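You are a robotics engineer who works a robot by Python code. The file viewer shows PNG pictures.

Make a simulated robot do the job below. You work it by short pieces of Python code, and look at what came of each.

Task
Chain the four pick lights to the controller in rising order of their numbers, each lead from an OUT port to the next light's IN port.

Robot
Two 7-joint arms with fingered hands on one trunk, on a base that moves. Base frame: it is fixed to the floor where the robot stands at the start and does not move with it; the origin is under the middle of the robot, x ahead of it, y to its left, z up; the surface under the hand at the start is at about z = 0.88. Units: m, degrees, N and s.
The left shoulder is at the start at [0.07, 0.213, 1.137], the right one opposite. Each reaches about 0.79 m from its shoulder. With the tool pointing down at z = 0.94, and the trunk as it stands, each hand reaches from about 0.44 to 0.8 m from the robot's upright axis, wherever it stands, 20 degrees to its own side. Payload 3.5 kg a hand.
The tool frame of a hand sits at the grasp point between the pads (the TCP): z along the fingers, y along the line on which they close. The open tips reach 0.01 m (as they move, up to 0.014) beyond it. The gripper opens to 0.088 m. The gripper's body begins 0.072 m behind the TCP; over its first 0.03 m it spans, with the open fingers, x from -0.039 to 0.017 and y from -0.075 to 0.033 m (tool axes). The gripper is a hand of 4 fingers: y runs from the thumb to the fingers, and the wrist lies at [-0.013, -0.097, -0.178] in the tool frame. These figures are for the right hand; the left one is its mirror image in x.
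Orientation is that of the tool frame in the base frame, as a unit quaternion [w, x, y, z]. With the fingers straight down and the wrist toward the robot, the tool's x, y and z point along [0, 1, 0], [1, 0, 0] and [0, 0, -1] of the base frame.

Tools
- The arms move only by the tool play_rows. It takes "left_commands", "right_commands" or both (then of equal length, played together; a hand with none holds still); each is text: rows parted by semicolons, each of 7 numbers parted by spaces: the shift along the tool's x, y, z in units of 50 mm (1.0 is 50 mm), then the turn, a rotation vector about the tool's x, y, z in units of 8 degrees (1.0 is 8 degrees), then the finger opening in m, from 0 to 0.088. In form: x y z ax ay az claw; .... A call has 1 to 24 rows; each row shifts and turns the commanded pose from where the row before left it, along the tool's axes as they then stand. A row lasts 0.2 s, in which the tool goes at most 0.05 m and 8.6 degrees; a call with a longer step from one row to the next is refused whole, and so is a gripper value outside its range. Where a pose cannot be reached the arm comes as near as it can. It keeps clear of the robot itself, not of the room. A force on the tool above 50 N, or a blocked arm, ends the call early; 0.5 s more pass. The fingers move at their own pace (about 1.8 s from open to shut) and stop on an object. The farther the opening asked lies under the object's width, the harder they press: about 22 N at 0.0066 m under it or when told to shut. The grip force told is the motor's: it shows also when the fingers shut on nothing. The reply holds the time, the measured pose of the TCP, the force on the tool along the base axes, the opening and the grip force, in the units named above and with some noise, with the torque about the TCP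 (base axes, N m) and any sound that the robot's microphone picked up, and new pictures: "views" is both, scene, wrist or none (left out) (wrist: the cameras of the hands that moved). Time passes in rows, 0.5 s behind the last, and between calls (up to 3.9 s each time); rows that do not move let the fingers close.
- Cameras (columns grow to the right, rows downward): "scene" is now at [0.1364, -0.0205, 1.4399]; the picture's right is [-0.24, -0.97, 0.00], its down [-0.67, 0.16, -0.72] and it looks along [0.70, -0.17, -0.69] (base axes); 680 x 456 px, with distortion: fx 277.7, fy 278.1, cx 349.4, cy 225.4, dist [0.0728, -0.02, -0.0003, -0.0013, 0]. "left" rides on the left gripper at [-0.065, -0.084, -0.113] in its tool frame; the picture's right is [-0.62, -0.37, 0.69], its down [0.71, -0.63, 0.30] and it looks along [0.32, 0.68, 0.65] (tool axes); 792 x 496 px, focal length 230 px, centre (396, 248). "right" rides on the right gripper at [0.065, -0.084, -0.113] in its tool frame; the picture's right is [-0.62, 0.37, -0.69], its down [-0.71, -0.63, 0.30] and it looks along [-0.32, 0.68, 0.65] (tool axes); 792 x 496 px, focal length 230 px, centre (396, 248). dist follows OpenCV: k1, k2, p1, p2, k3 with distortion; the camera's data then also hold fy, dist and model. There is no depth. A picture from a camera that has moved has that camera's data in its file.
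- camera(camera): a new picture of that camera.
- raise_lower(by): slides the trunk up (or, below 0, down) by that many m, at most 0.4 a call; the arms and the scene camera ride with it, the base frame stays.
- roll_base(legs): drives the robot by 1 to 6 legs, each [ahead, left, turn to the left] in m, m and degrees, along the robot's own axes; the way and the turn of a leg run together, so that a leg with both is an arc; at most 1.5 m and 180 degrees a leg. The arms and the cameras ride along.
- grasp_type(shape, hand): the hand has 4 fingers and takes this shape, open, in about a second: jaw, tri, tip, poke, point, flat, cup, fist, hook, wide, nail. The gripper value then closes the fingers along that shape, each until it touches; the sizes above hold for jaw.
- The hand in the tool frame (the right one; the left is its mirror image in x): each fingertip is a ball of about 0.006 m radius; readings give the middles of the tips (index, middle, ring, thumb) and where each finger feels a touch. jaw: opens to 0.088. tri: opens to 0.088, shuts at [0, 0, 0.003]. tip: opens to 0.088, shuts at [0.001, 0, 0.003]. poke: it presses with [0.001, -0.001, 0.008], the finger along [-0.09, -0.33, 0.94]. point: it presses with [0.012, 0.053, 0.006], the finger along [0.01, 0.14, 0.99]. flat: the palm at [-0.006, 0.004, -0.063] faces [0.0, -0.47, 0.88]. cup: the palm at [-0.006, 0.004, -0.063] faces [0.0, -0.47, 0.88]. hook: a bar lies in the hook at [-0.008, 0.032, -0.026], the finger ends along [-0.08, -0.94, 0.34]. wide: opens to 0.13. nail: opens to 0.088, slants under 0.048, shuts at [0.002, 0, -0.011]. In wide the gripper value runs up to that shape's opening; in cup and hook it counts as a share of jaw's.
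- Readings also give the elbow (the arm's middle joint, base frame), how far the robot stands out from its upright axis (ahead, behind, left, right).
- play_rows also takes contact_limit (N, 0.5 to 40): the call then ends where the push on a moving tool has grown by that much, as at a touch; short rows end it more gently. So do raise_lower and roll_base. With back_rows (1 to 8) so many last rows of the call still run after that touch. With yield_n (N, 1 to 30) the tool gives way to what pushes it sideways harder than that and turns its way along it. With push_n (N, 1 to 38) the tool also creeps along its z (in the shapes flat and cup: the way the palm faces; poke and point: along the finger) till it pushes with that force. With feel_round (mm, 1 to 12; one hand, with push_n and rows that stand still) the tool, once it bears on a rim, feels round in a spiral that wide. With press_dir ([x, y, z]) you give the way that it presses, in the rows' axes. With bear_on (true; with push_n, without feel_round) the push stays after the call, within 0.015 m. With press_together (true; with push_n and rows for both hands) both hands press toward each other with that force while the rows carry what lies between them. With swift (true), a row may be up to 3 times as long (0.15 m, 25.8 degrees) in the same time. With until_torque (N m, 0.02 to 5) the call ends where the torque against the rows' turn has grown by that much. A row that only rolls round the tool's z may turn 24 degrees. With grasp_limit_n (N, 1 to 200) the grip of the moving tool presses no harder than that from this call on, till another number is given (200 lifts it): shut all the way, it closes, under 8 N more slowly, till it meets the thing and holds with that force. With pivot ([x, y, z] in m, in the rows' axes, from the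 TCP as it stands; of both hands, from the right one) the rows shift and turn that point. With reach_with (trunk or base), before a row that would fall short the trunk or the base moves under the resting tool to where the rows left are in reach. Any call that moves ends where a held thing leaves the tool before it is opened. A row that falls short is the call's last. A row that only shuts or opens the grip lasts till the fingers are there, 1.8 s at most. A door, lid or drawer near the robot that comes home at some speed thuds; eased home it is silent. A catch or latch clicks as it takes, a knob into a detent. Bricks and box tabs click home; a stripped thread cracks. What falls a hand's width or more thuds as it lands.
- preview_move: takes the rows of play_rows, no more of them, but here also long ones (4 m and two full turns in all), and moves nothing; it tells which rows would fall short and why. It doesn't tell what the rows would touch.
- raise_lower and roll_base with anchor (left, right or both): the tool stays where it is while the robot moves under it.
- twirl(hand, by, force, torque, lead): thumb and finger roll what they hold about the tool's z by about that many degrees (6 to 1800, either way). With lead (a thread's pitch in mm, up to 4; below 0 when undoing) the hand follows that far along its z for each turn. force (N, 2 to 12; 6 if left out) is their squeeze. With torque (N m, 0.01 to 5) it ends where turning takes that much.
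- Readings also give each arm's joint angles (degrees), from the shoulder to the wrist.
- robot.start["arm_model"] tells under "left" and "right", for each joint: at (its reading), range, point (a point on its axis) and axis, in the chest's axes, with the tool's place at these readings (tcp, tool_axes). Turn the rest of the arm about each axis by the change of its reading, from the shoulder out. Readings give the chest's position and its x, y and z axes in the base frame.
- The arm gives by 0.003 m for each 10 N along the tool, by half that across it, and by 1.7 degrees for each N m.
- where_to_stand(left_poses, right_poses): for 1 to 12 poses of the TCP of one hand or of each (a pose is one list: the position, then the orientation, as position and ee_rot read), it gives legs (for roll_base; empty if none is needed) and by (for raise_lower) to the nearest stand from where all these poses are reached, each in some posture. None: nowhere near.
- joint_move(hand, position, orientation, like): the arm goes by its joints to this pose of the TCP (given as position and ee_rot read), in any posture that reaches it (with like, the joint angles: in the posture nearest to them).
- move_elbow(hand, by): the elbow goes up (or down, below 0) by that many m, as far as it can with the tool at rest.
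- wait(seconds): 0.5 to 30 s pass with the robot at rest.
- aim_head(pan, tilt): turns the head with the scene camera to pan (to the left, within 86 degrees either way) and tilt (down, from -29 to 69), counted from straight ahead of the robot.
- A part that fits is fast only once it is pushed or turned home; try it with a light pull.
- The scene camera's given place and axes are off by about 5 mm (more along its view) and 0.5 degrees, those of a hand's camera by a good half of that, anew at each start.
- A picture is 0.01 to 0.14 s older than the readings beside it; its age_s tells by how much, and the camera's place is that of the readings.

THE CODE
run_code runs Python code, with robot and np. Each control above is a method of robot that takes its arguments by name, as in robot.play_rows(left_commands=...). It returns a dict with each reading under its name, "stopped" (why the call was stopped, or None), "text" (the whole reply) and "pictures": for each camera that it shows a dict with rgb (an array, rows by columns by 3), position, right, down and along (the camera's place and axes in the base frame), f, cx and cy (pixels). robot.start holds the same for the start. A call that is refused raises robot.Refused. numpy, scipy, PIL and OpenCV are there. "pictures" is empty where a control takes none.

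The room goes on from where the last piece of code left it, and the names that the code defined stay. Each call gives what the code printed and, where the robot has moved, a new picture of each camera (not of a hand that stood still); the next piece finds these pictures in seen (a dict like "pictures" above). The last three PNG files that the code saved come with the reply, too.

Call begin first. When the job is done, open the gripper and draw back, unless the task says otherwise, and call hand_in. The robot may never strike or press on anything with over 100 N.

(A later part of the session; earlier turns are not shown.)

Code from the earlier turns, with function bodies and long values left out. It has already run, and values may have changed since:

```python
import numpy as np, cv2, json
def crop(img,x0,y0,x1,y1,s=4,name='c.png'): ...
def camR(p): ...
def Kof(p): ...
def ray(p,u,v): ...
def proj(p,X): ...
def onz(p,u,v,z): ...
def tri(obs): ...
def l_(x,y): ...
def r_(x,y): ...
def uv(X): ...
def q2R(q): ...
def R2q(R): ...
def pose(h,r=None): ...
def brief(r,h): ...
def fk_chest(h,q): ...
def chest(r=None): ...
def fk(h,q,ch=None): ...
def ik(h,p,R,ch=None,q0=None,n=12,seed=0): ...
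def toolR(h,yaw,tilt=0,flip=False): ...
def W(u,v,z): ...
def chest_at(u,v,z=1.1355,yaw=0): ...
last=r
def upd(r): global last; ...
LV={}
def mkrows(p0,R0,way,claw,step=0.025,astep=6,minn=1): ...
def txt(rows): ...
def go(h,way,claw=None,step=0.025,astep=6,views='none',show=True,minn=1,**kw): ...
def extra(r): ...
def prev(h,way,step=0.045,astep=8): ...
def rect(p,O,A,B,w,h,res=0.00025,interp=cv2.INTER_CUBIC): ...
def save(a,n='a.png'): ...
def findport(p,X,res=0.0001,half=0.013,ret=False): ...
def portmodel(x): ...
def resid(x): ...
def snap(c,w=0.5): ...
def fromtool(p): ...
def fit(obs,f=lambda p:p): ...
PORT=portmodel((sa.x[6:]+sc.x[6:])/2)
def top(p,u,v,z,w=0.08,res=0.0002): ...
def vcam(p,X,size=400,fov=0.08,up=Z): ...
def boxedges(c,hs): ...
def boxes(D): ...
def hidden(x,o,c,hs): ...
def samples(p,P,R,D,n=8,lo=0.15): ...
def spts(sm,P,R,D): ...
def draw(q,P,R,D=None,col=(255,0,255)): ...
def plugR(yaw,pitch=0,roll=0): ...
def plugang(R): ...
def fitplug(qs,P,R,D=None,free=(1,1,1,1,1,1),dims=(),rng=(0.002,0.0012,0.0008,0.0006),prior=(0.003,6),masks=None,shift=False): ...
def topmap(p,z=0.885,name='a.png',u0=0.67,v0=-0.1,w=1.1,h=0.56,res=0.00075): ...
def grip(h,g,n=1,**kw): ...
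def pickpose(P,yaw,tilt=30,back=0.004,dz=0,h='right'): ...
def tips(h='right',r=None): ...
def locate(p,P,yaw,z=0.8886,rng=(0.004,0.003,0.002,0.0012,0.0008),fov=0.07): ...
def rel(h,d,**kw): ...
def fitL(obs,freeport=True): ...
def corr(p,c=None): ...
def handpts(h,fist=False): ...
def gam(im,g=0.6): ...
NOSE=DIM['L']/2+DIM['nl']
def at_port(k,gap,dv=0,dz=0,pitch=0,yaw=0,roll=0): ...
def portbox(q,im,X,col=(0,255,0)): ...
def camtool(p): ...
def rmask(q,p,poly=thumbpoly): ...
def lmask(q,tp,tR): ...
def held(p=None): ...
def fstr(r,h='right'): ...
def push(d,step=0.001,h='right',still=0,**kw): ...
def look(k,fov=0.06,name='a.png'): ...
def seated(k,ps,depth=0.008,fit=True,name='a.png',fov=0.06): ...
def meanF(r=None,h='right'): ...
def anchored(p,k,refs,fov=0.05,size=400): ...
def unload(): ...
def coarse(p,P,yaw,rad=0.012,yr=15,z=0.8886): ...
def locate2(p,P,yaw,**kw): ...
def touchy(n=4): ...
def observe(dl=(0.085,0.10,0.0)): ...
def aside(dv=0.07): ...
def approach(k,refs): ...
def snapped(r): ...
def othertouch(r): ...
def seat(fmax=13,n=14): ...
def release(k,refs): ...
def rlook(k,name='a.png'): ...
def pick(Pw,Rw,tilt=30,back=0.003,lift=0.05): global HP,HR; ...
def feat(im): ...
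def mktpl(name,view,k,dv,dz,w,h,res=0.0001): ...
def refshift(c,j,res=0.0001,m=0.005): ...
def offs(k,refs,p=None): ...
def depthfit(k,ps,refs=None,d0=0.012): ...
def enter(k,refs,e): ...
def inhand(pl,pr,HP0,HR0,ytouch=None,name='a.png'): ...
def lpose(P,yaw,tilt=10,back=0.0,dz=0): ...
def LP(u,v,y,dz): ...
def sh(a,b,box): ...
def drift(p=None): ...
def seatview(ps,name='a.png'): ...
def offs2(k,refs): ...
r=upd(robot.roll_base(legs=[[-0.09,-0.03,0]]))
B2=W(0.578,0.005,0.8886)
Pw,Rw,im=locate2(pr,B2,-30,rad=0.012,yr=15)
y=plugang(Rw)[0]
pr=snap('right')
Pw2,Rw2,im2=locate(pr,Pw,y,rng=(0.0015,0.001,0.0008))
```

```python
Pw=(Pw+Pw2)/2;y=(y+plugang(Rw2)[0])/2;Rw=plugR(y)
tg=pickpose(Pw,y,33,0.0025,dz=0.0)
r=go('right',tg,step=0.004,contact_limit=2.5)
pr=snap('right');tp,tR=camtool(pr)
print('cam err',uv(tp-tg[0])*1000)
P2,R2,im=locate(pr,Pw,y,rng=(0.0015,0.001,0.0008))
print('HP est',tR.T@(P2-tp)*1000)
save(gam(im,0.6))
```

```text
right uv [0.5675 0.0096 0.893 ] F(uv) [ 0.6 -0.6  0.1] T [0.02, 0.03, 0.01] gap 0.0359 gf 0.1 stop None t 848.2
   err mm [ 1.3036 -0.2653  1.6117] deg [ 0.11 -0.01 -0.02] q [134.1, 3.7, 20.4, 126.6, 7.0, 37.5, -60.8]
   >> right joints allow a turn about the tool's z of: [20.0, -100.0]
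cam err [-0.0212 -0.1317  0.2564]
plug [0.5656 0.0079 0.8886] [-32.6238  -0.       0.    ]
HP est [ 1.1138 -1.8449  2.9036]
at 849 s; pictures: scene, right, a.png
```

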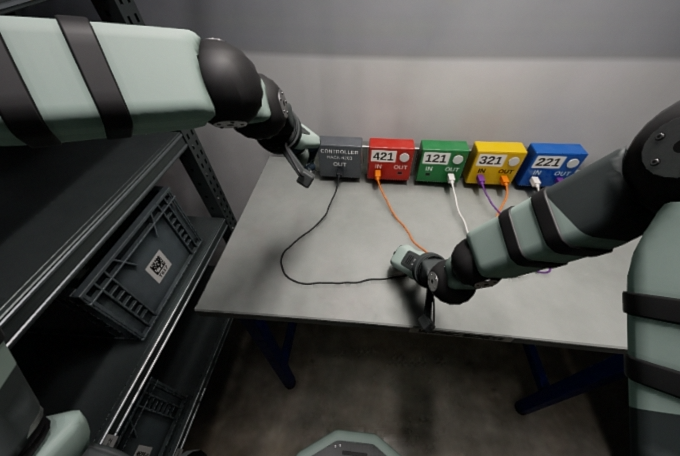

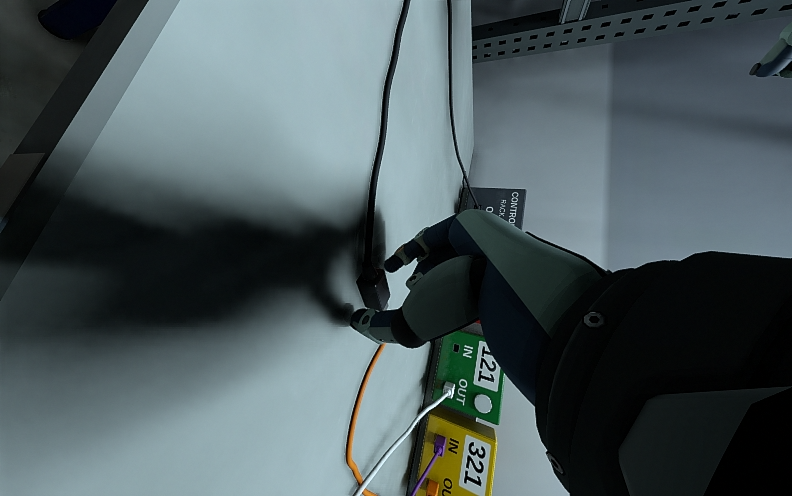

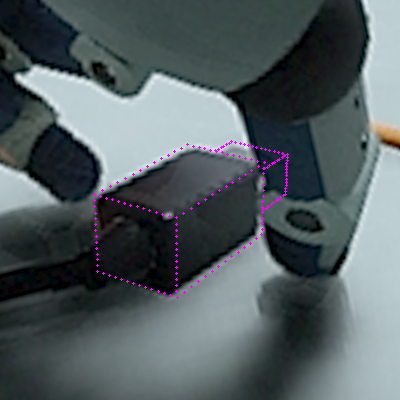

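```python
d=np.array([np.cos(np.radians(y)),np.sin(np.radians(y))])
push((-0.0015*d[0],-0.0015*d[1],-0.0008),step=0.002,still=1)
r=grip('right',0.022,1);r=grip('right',0.0,3);brief(r,'right');extra(r)
HP=np.array([-0.001,-0.0005,0.004]);HR=toolR('right',y,33).T@Rw
push((0,0,0.04),step=0.008)
pr=snap('right');PREF=pr;seatview([pr])
for i in range(2):
    p=snap('right',1.0);drift();print(last['right_finger_gap'],last['right_touch'])
```

```text
moved [-1.   0.1 -1.2] nose [ 0.5883 -0.0057  0.8896] F [-0.1  0.2 -0.7] T [-0.01, 0.0, 0.01] gap 0.0359 
right uv [0.5663 0.0098 0.892 ] F(uv) [-0.2  0.3  0.6] T [0.03, -0.01, 0.01] gap 0.0106 gf 22.4 stop None t 852.2
   >> left_mean force: [0.0, 0.01, 0.06]
   >> right_mean force: [-0.01, -0.11, -0.03]
   >> right_touch: [[0.0002, 0.0103, 0.0033], -, -, [-0.0001, -0.0066, 0.0017]]
   >> right joints allow a turn about the tool's z of: [20.0, -100.0]
moved [-0.3 -0.  38.4] nose [ 0.5895 -0.0066  0.9275] F [-0.1  0.3 -0.2] T [-0.02, -0.07, -0.01] gap 0.011 
   >> right_touch: [[-0.0001, 0.0092, 0.003], -, -, [0.0001, -0.0068, 0.0022]]
   drift hub 0.0 0.0 boot 0.0 0.0 1.0
0.011 [[-0.0002, 0.0092, 0.0033], None, None, [-0.0004, -0.0077, 0.0017]]
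   drift hub 0.0 0.0 boot 0.0 0.0 1.0
0.011 [[-0.0002, 0.0088, 0.003], None, None, [-0.0005, -0.0068, 0.0027]]
at 856 s; pictures: scene, right, a.png
```

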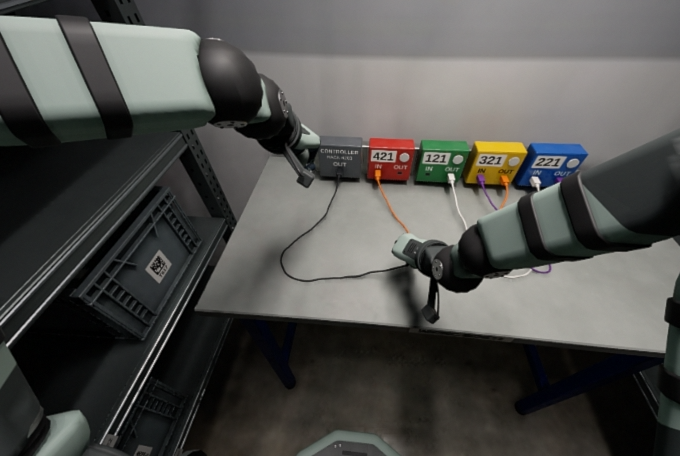

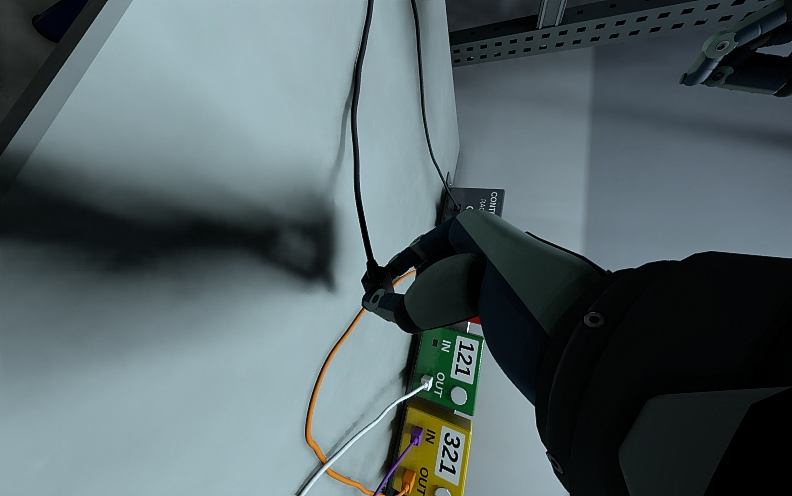

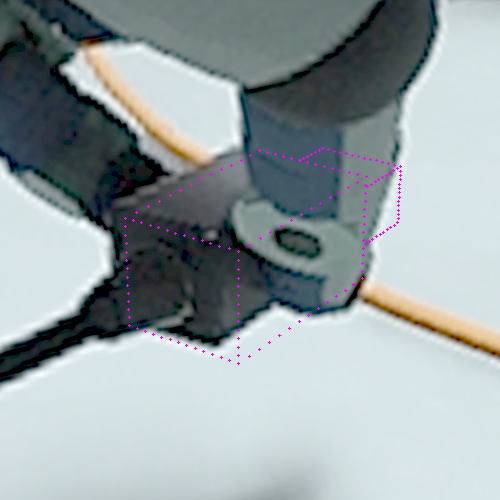

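```python
HP=np.array([-0.001,0.001,0.003])
go('right',[(W(0.60,-0.005,0.96),toolR('right',-18,33)),(W(0.63,-0.02,0.972),toolR('right',0,33))],step=0.012)
r=upd(robot.roll_base(legs=[[0.11,-0.03,0]]));print(r['stopped'],uv(np.array(r['chest position'])),r['robot x, y, heading'],r['stands out'])
print(uv(pose('right')[0]),uv(pose('left')[0]))
go('left',[(W(0.76,0.13,1.07),toolR('left',45,22)),(W(0.80,0.07,1.02),toolR('left',18,25))],step=0.02,show=False)
observe();print(last['stands out'])
pl=snap('left');pr=snap('right',0);a=touchy(8)
snap('right',0);PREF=pr;drift()
HPc,HRc,HPl=inhand(pl,pr,HP,HR,ytouch=a[:,1].mean())
HPc,HRc,HPl=inhand(pl,pr,HPc,HRc,ytouch=a[:,1].mean())
```

```text
right uv [ 0.6292 -0.0203  0.9721] F(uv) [ 0.3 -0.3 -0.6] T [0.01, 0.0, -0.02] gap 0.011 gf 22.2 stop None t 858.0
   err mm [-0.8393 -0.2757  0.1   ] deg [0.32 0.03 0.28] q [139.1, 23.1, 11.8, 107.3, -18.0, -9.6, -105.9]
   >> right_touch: [[0.0003, 0.0096, 0.0029], -, -, [-0.0006, -0.0072, 0.0018]]
   >> right joints allow a turn about the tool's z of: [70.0, -90.0]
None [0.1882 0.076  1.1377] [0.194, 0.0514, -6.8] [0.574, 0.265, 0.369, 0.391]
[ 0.7398 -0.0502  0.9699] [0.727  0.2188 1.1132]
left uv [0.8238 0.0532 0.9664] F(uv) [ 0.2 -0.8 -0.3] T [0.01, 0.0, 0.0] gap 0.0802 gf 0.0 stop None t 864.4
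   err mm [-1.2417  1.3261 -2.832 ] deg [-0.03 -0.23  0.18] q [116.4, 5.1, 39.6, 67.4, 3.0, -26.6, -94.6]
   >> right_touch: [[-0.0005, 0.0087, 0.0029], -, -, [0.0007, -0.0077, 0.0013]]
   >> left joints allow a turn about the tool's z of: [40.0, -130.0]
[0.66, 0.265, 0.294, 0.392]
touch [[0.7, 9.2, 2.9], [0.8, -7.0, 1.9]]
   drift hub 3.375 3.125 boot 0.625 5.0 0.89
before [-1.  1.  3.] [ 0.1206 -0.0531  0.2384] 
left fit [-1.2219  1.0937  3.0744] [-1.7758 -0.7565 -1.9974] 
right fit [-0.7065  1.0937  1.8767]
before [-0.7065  1.0937  1.8767] [-1.7758 -0.7565 -1.9974] 
left fit [-1.1887  1.0937  3.1659] [-1.3007 -0.5431 -4.2176] 
right fit [-0.9803  1.0937  2.1952]
at 869 s; pictures: scene, right, left, a.png
```

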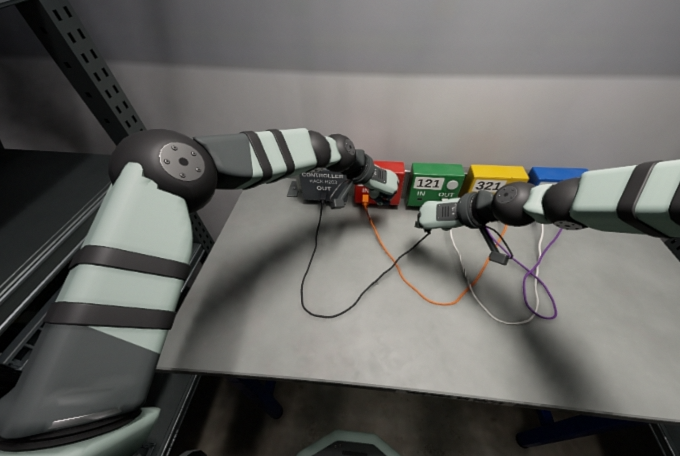

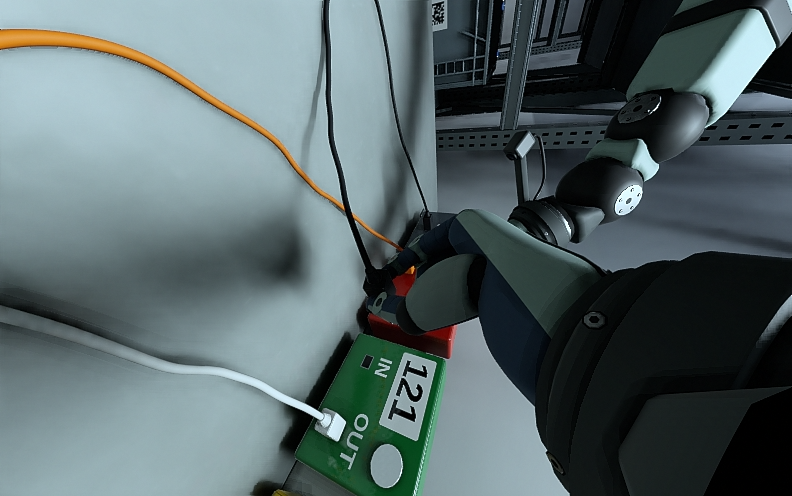

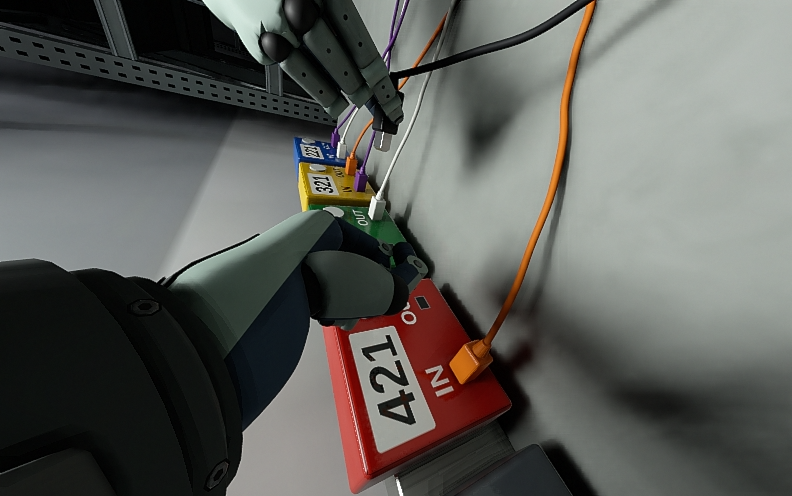

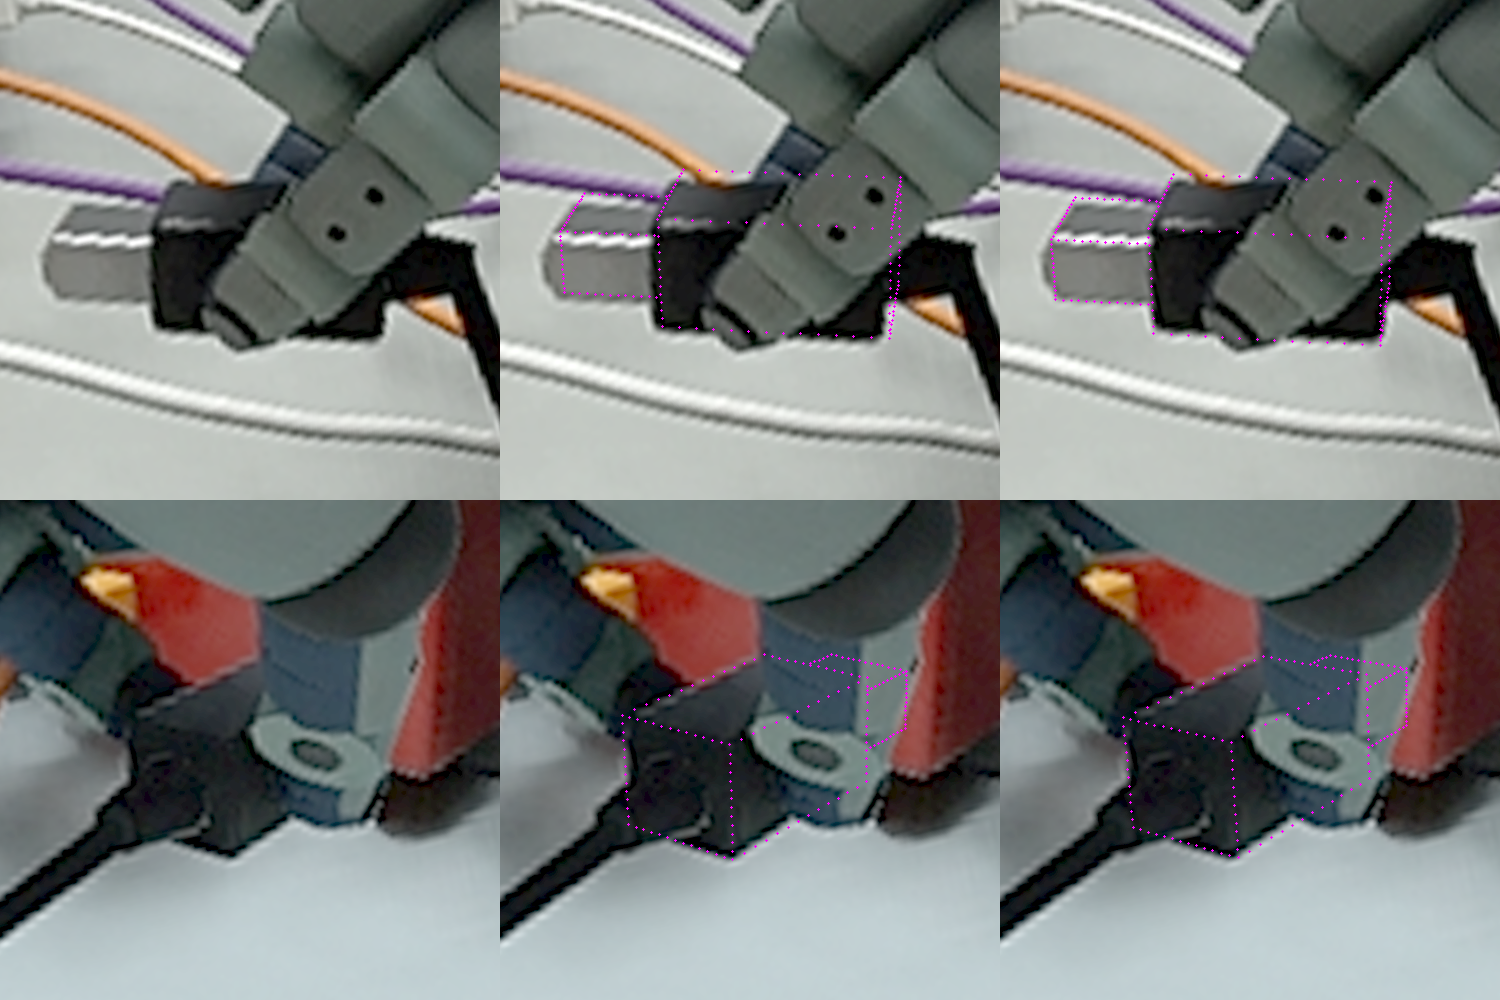

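```python
for i in range(3):
    snap('right',0.5);drift();print(last['right_finger_gap'],last['right_touch'],last['right_fingertips'][3])
pl=snap('left',0);pr=snap('right',0);drift()
HPc,HRc,HPl=inhand(pl,pr,HPc,toolR('right',0,33).T@plugR(-1,-0.5,-2),ytouch=0.001)
HPc,HRc,HPl=inhand(pl,pr,HPc,HRc,ytouch=0.001)
```

```text
drift hub 2.75 2.75 boot 0.25 5.0 0.91
0.0105 [[0.0, 0.0093, 0.0037], None, None, [-0.0016, -0.0074, 0.0017]] [-0.0027, -0.0094, 0.0015]
   drift hub -0.5 0.125 boot -0.625 0.375 0.99
0.0107 [[0.0, 0.0085, 0.0032], None, None, [0.0009, -0.0065, 0.001]] [0.001, -0.0108, 0.0026]
   drift hub -1.375 -0.75 boot -0.75 -0.875 0.99
0.0107 [[-0.0004, 0.0087, 0.0031], None, None, [0.0007, -0.0071, 0.0022]] [0.0023, -0.0116, 0.0021]
   drift hub -1.375 -0.75 boot -0.75 -0.875 0.99
before [-0.9803  1.0937  2.1952] [-0.8717 -0.5548 -1.7638] 
left fit [-0.6903  1.      2.9429] [-3.031  -1.9598 -2.9079] 
right fit [0.4897 1.     1.6262]
before [0.4897 1.     1.6262] [-3.031  -1.9598 -2.9079] 
left fit [-0.7077  1.      2.733 ] [-4.7184 -2.4737 -4.5202] 
right fit [0.6911 1.     1.5979]
at 871 s; pictures: scene, a.png
```

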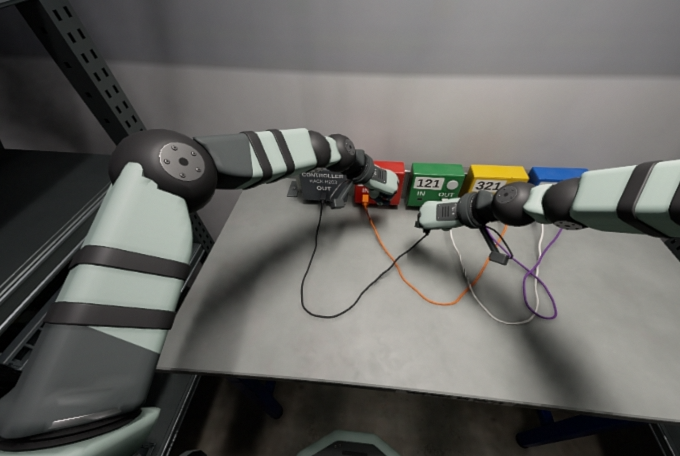

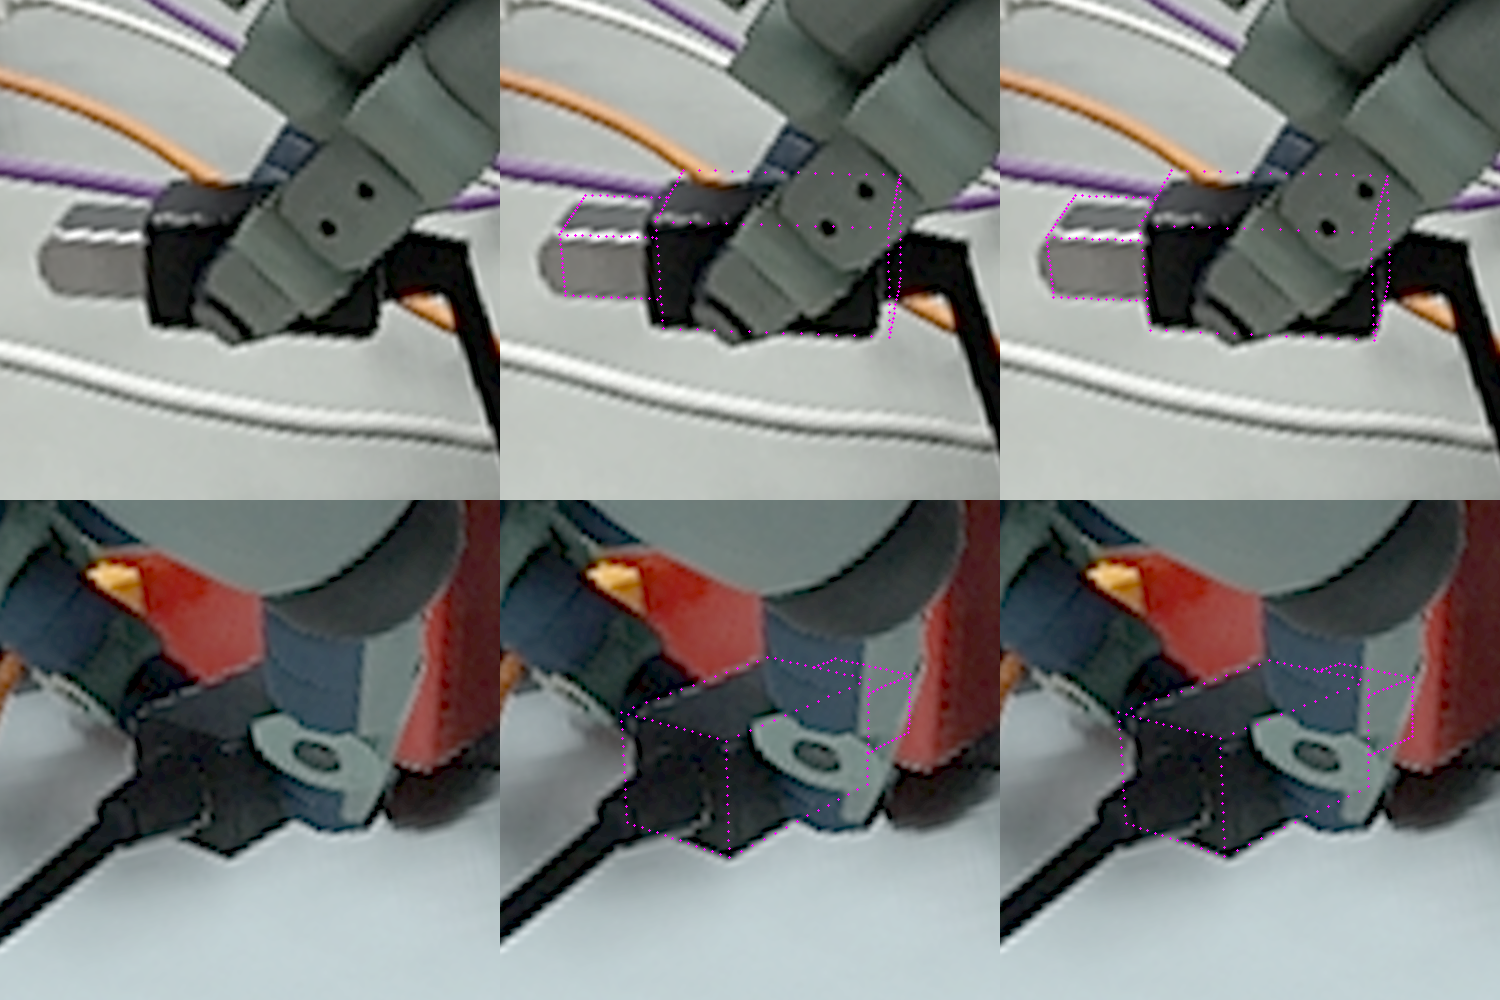

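```python
r=grip('right',0.0,4,grasp_limit_n=12);brief(r,'right');extra(r)
for i in range(8):
    snap('right',0.8);drift();print(last['clock'],last['right_finger_gap'],last['right_grasp_force'],last['right_touch'],last['right_fingertips'][3])
seatview([LV['right']])
```

```text
right uv [ 0.738  -0.0501  0.9718] F(uv) [ 0.6  0.2 -0.4] T [0.0, 0.01, 0.01] gap 0.0116 gf 12.5 stop None t 871.8
   >> left_mean force: [0.11, -0.21, -0.16]
   >> right_mean force: [-0.17, 0.09, -0.12]
   >> right_touch: [[0.0001, 0.0078, 0.0032], -, -, [0.001, -0.0076, 0.0017]]
   >> right joints allow a turn about the tool's z of: [70.0, -90.0]
   drift hub -2.0 1.75 boot -1.125 0.375 0.99
872.6 0.0122 11.9 [[0.0007, 0.0084, 0.0035], None, None, [0.0014, -0.0077, 0.0024]] [0.0008, -0.012, 0.0022]
   drift hub -2.0 1.875 boot -1.125 0.375 0.99
873.4 0.0122 11.8 [[0.0012, 0.0084, 0.0032], None, None, [0.0012, -0.0077, 0.0027]] [0.0008, -0.012, 0.0022]
   drift hub -2.0 1.875 boot -1.125 0.5 0.99
874.2 0.0122 12.5 [[0.001, 0.0081, 0.0032], None, None, [0.001, -0.0078, 0.002]] [0.0008, -0.012, 0.0022]
   drift hub -2.0 1.875 boot -1.125 0.5 0.99
875.0 0.0122 12.3 [[0.0001, 0.0083, 0.0029], None, None, [0.0013, -0.0083, 0.0022]] [0.0008, -0.012, 0.0022]
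   drift hub -2.0 1.875 boot -1.125 0.5 0.99
875.8 0.0122 12.1 [[0.0014, 0.0084, 0.0032], None, None, [0.0014, -0.0093, 0.0023]] [0.0008, -0.012, 0.0022]
   drift hub -2.0 1.875 boot -1.125 0.5 0.99
876.6 0.0122 11.6 [[0.0003, 0.0084, 0.004], None, None, [0.0006, -0.0079, 0.0011]] [0.0008, -0.012, 0.0022]
   drift hub -2.0 1.875 boot -1.125 0.5 0.99
877.4 0.0122 11.9 [[0.0014, 0.0084, 0.0036], None, None, [0.0011, -0.0076, 0.0024]] [0.0008, -0.012, 0.0022]
   drift hub -2.0 1.875 boot -1.125 0.5 0.99
878.2 0.0122 12.2 [[0.0013, 0.0083, 0.0031], None, None, [0.0012, -0.0082, 0.0023]] [0.0008, -0.012, 0.0022]
at 878 s; pictures: scene, a.png
```

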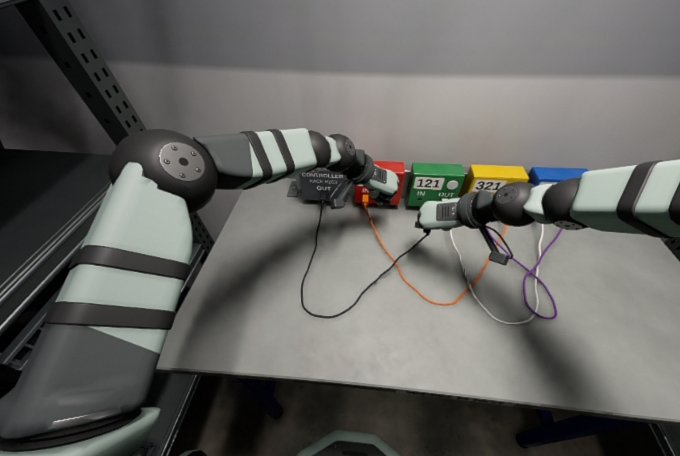

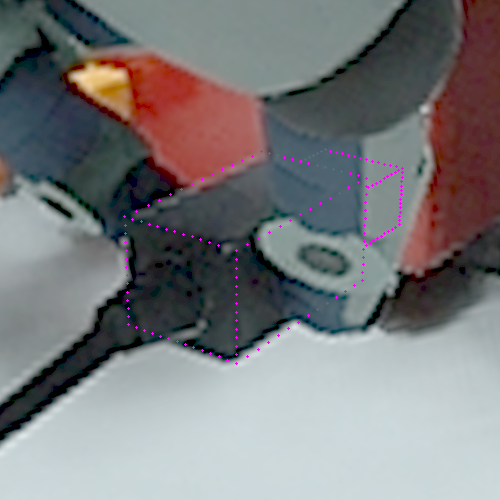

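```python
pl=snap('left',0);pr=snap('right',0);PREF=pr
HPc,HRc,HPl=inhand(pl,pr,np.array([0,0.00014,0.0018]),toolR('right',0,33).T@plugR(-2.5,-1,-3),ytouch=0.00014)
HPc,HRc,HPl=inhand(pl,pr,HPc,HRc,ytouch=0.00014)
go('left',(W(0.815,0.06,1.015),toolR('left',5,15)),step=0.015,show=False)
pl2=snap('left');pr2=snap('right',0);drift()
HP3,HR3,HPl3=inhand(pl2,pr2,HPc,HRc,ytouch=0.00014,name='b.png')
```

```text
before [0.   0.14 1.8 ] [-2.3706 -1.0636 -2.7657] 
left fit [-0.5132  0.14    3.1605] [-2.318  -1.3837 -3.5172] 
right fit [-0.2471  0.14    2.1863]
before [-0.2471  0.14    2.1863] [-2.318  -1.3837 -3.5172] 
left fit [-0.6008  0.14    3.12  ] [-2.2546 -1.6806 -3.7382] 
right fit [-0.1943  0.14    2.1867]
   drift hub 0.0 0.0 boot 0.0 0.0 0.99
before [-0.1943  0.14    2.1867] [-2.2546 -1.6806 -3.7382] 
left fit [-1.2744  0.14    2.2314] [-0.8899 -2.2126 -3.058 ] 
right fit [-0.1996  0.14    2.2747]
at 880 s; pictures: scene, left, a.png, b.png
```

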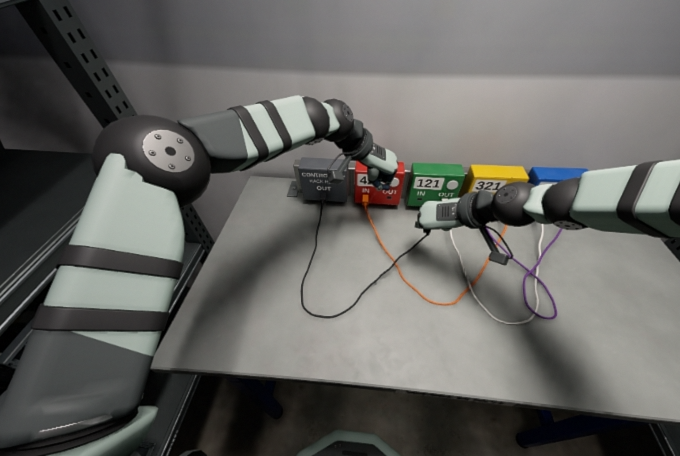

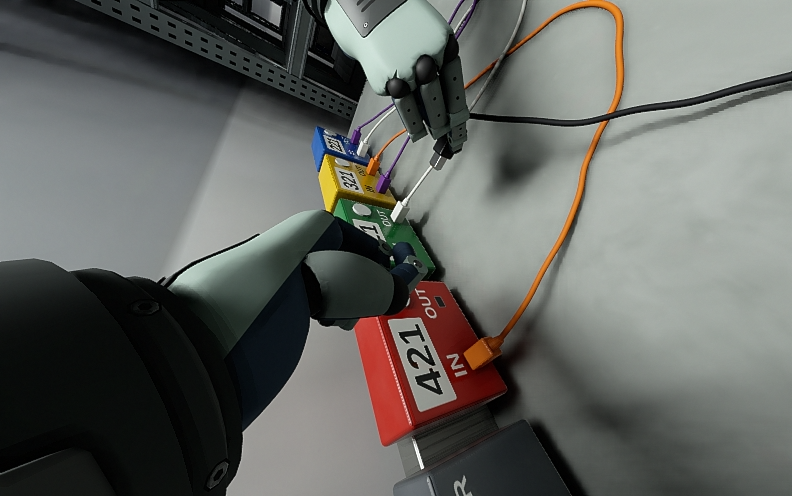

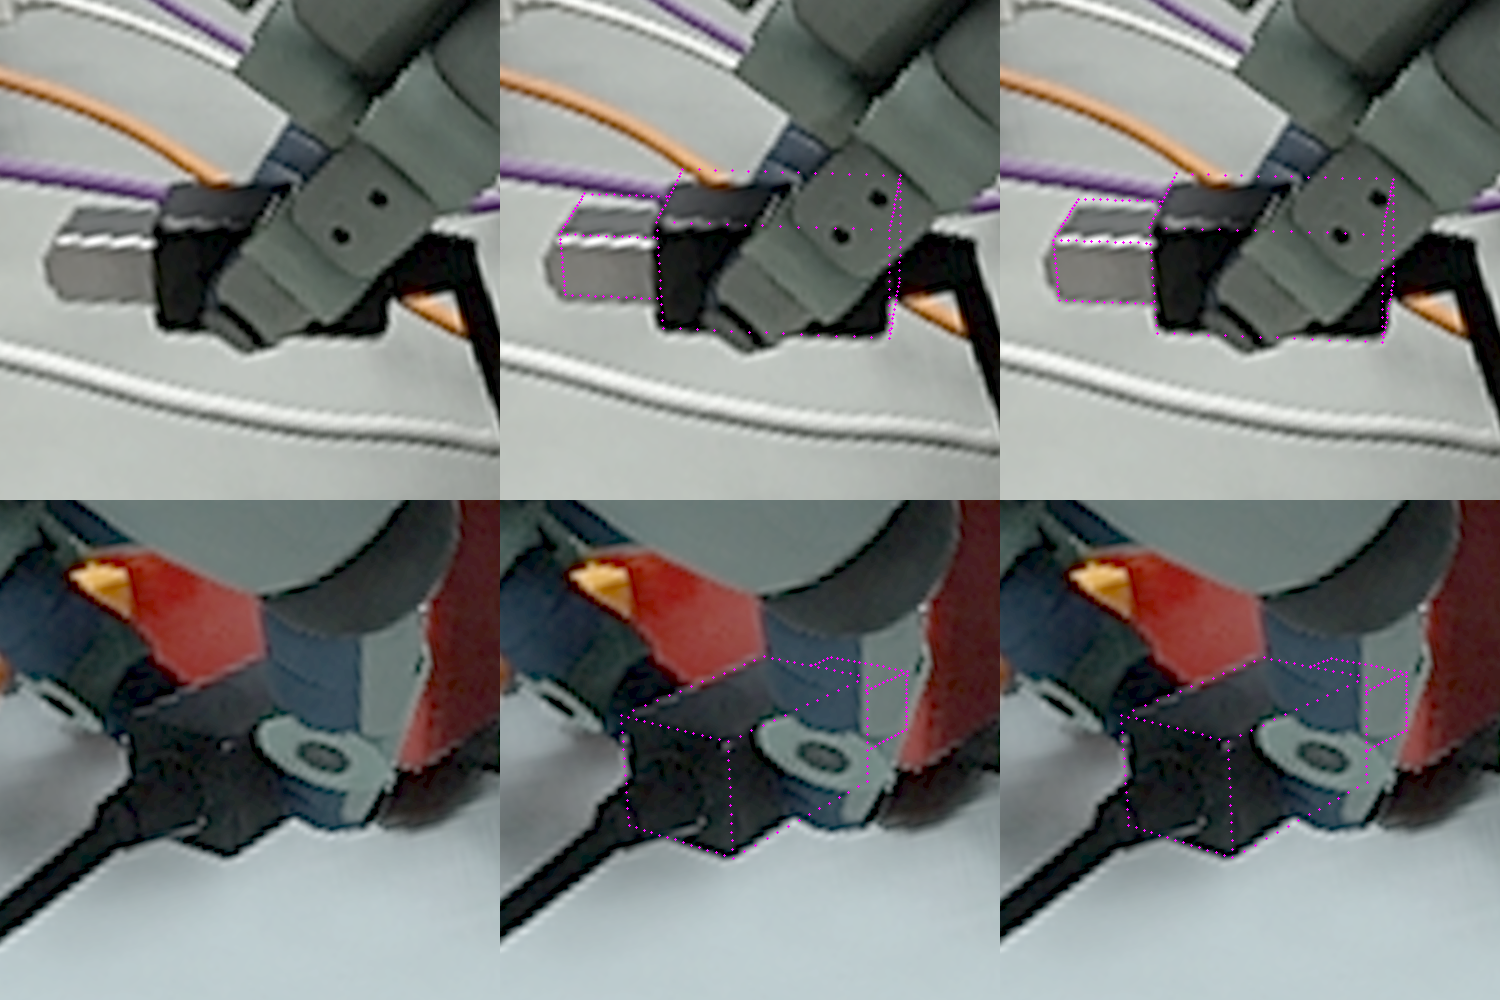

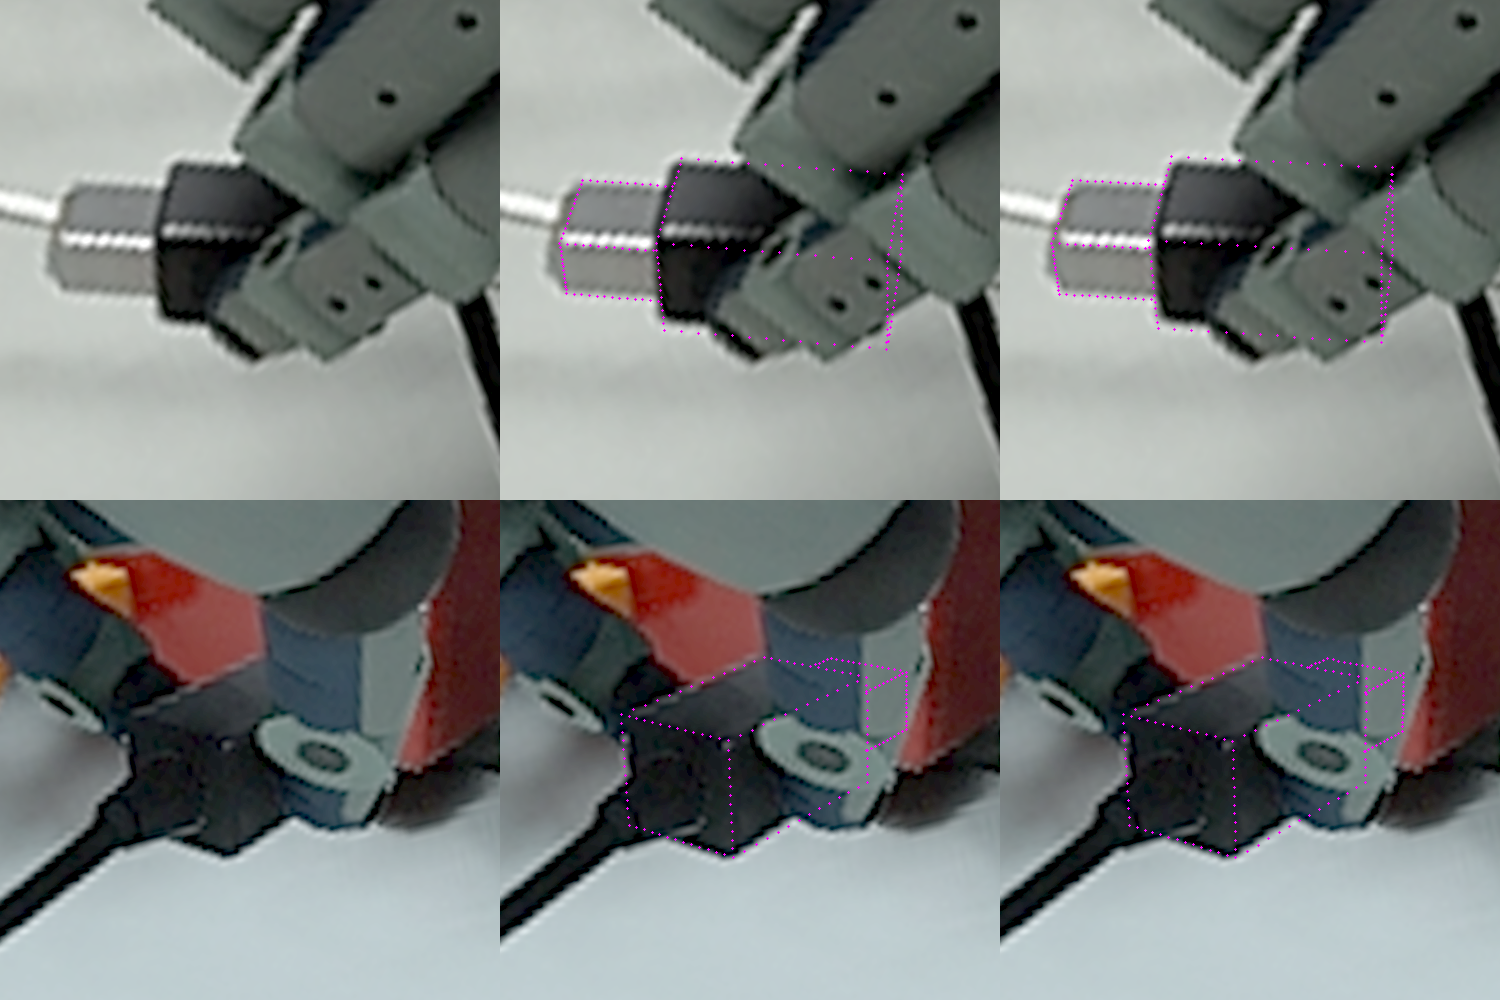

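```python
tp,tR=camtool(pr2)
HP=np.array([-0.0003,0.00025,0.00235]);HR=tR.T@plugR(-1.2,-1.9,-3.2)
go('left',(W(0.795,0.10,0.99),toolR('left',18,28)),step=0.015,show=False);print(last['stands out'])
go('right',[at_port('121in',0.03,dz=0.004),at_port('121in',0.008)],step=0.01)
def offs3(k,refs):
    e=offs(k,refs);drift()
    P2,R2=held();e2=uv(P2+R2[:,0]*NOSE-PORT[k]);du=(e2[0]-e[0])/2
    e=e+np.array([du,0.5*du,-0.25*du]);print('   -> nose',(e*1000).round(2));return e
for i in range(4):
    e=offs3('121in',['t121out'])
    if i and abs(e[1])<0.0005 and abs(e[2]-0.0001)<0.0005: break
    push((0.001 if e[0]<-0.0045 else 0,-0.8*e[1],-0.8*(e[2]-0.0001)),still=1)
look('121in');
```

```text
[0.633, 0.265, 0.329, 0.391]
right uv [ 0.8405 -0.051   0.9323] F(uv) [ 0.1  0.5 -0.3] T [0.0, 0.01, -0.01] gap 0.0122 gf 12.3 stop None t 884.1
   err mm [0.6637 2.0476 1.7159] deg [-0.01  0.   -0.12] q [117.8, 20.5, 17.4, 76.1, -24.5, -19.7, -103.8]
   >> right_touch: [[0.0012, 0.0078, 0.0029], -, -, [0.0013, -0.0085, 0.0024]]
   >> right joints allow a turn about the tool's z of: [240.0, -120.0]
   match t121out 0.95
nose-port mm: picture [-6.45 -0.4   0.81] reading [-7.63  1.95  1.78] port shift [0.  0.2 1.1] ang [-0.19  0.18  0.11]
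   drift hub 0.0 0.0 boot 0.0 0.375 0.85
   -> nose [-7.04 -0.7   0.96]
moved [ 0.6 -1.4 -2.6] nose [ 0.8679 -0.0521  0.928 ] F [-0.5  0.4  0.7] T [-0.02, 0.0, 0.02] gap 0.0122 
   >> right_touch: [[-0.0003, 0.0076, 0.0028], -, -, [0.0007, -0.0084, 0.002]]
   match t121out 0.95
nose-port mm: picture [-6.64 -0.26  0.25] reading [-7.26  0.58 -0.92] port shift [0. 0. 1.] ang [-0.06  0.13  0.14]
   drift hub 0.0 0.0 boot -0.125 0.375 0.86
   -> nose [-6.95 -0.41  0.33]
at 886 s; pictures: scene, right, left, a.png
```

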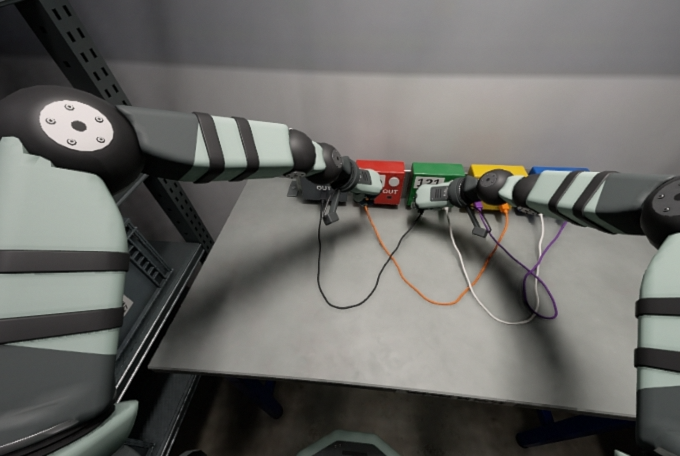

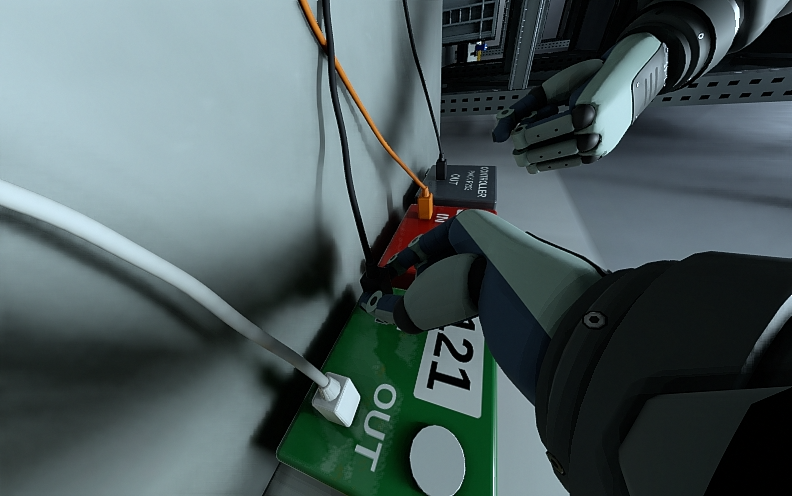

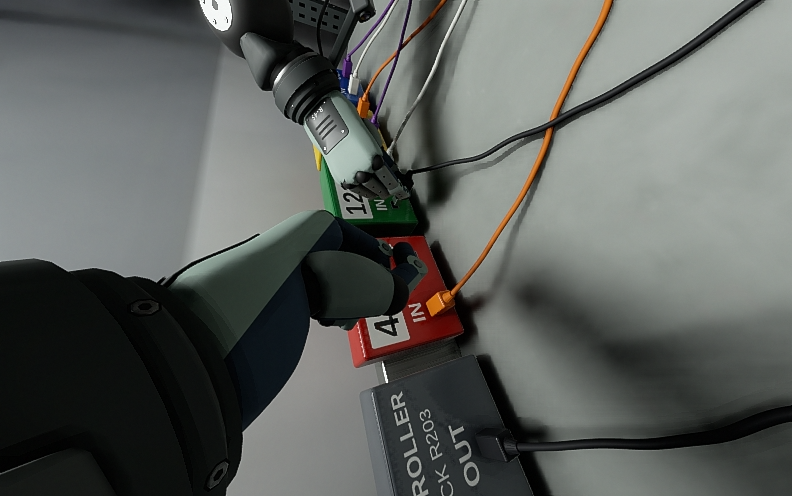

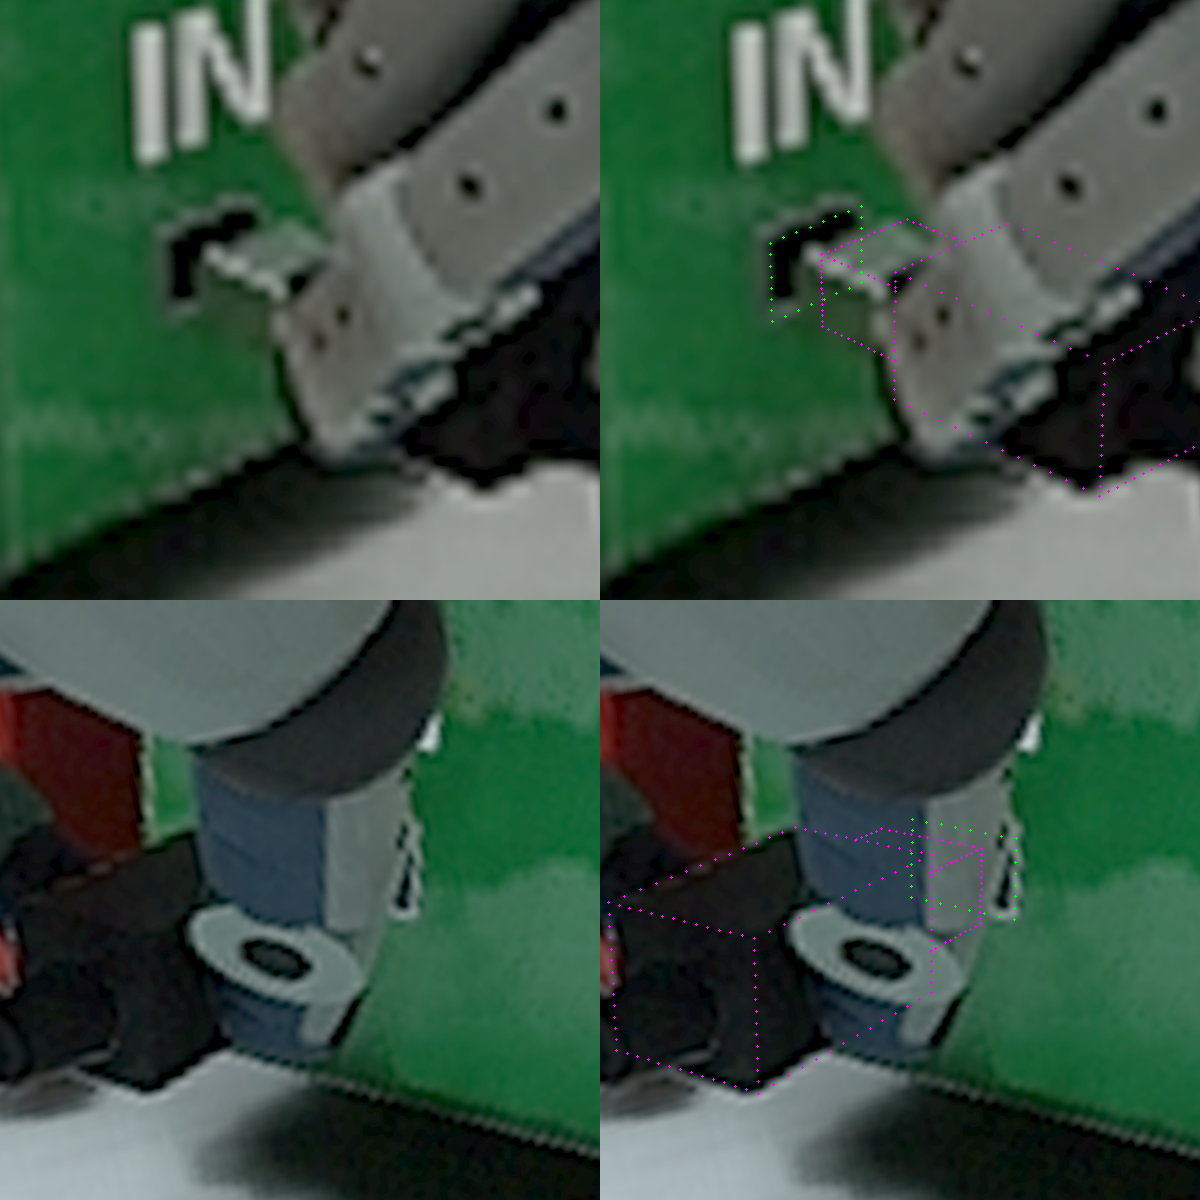

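```python
r=push((0.015,0.0002,-0.0001),step=0.001,contact_limit=2.5)
e=offs3('121in',['t121out']);look('121in');
```

```text
moved [9.2 0.3 1.2] nose [ 0.877  -0.0517  0.9291] F [-1.9 -1.4 -0.7] T [-0.04, 0.03, -0.01] gap 0.0121 stopped in row 11 (right hand): the force on the tool change
   >> right_touch: [[0.0012, 0.0076, 0.0032], -, -, [0.0013, -0.0077, 0.0024]]
   match t121out 0.96
nose-port mm: picture [ 1.59 -0.54  0.56] reading [1.96 0.91 0.22] port shift [0.  0.3 0.3] ang [-0.11  0.16 -0.02]
   drift hub -0.375 -0.5 boot -3.0 5.0 0.8
   -> nose [ 1.78 -0.45  0.51]
at 890 s; pictures: scene, right, a.png
```

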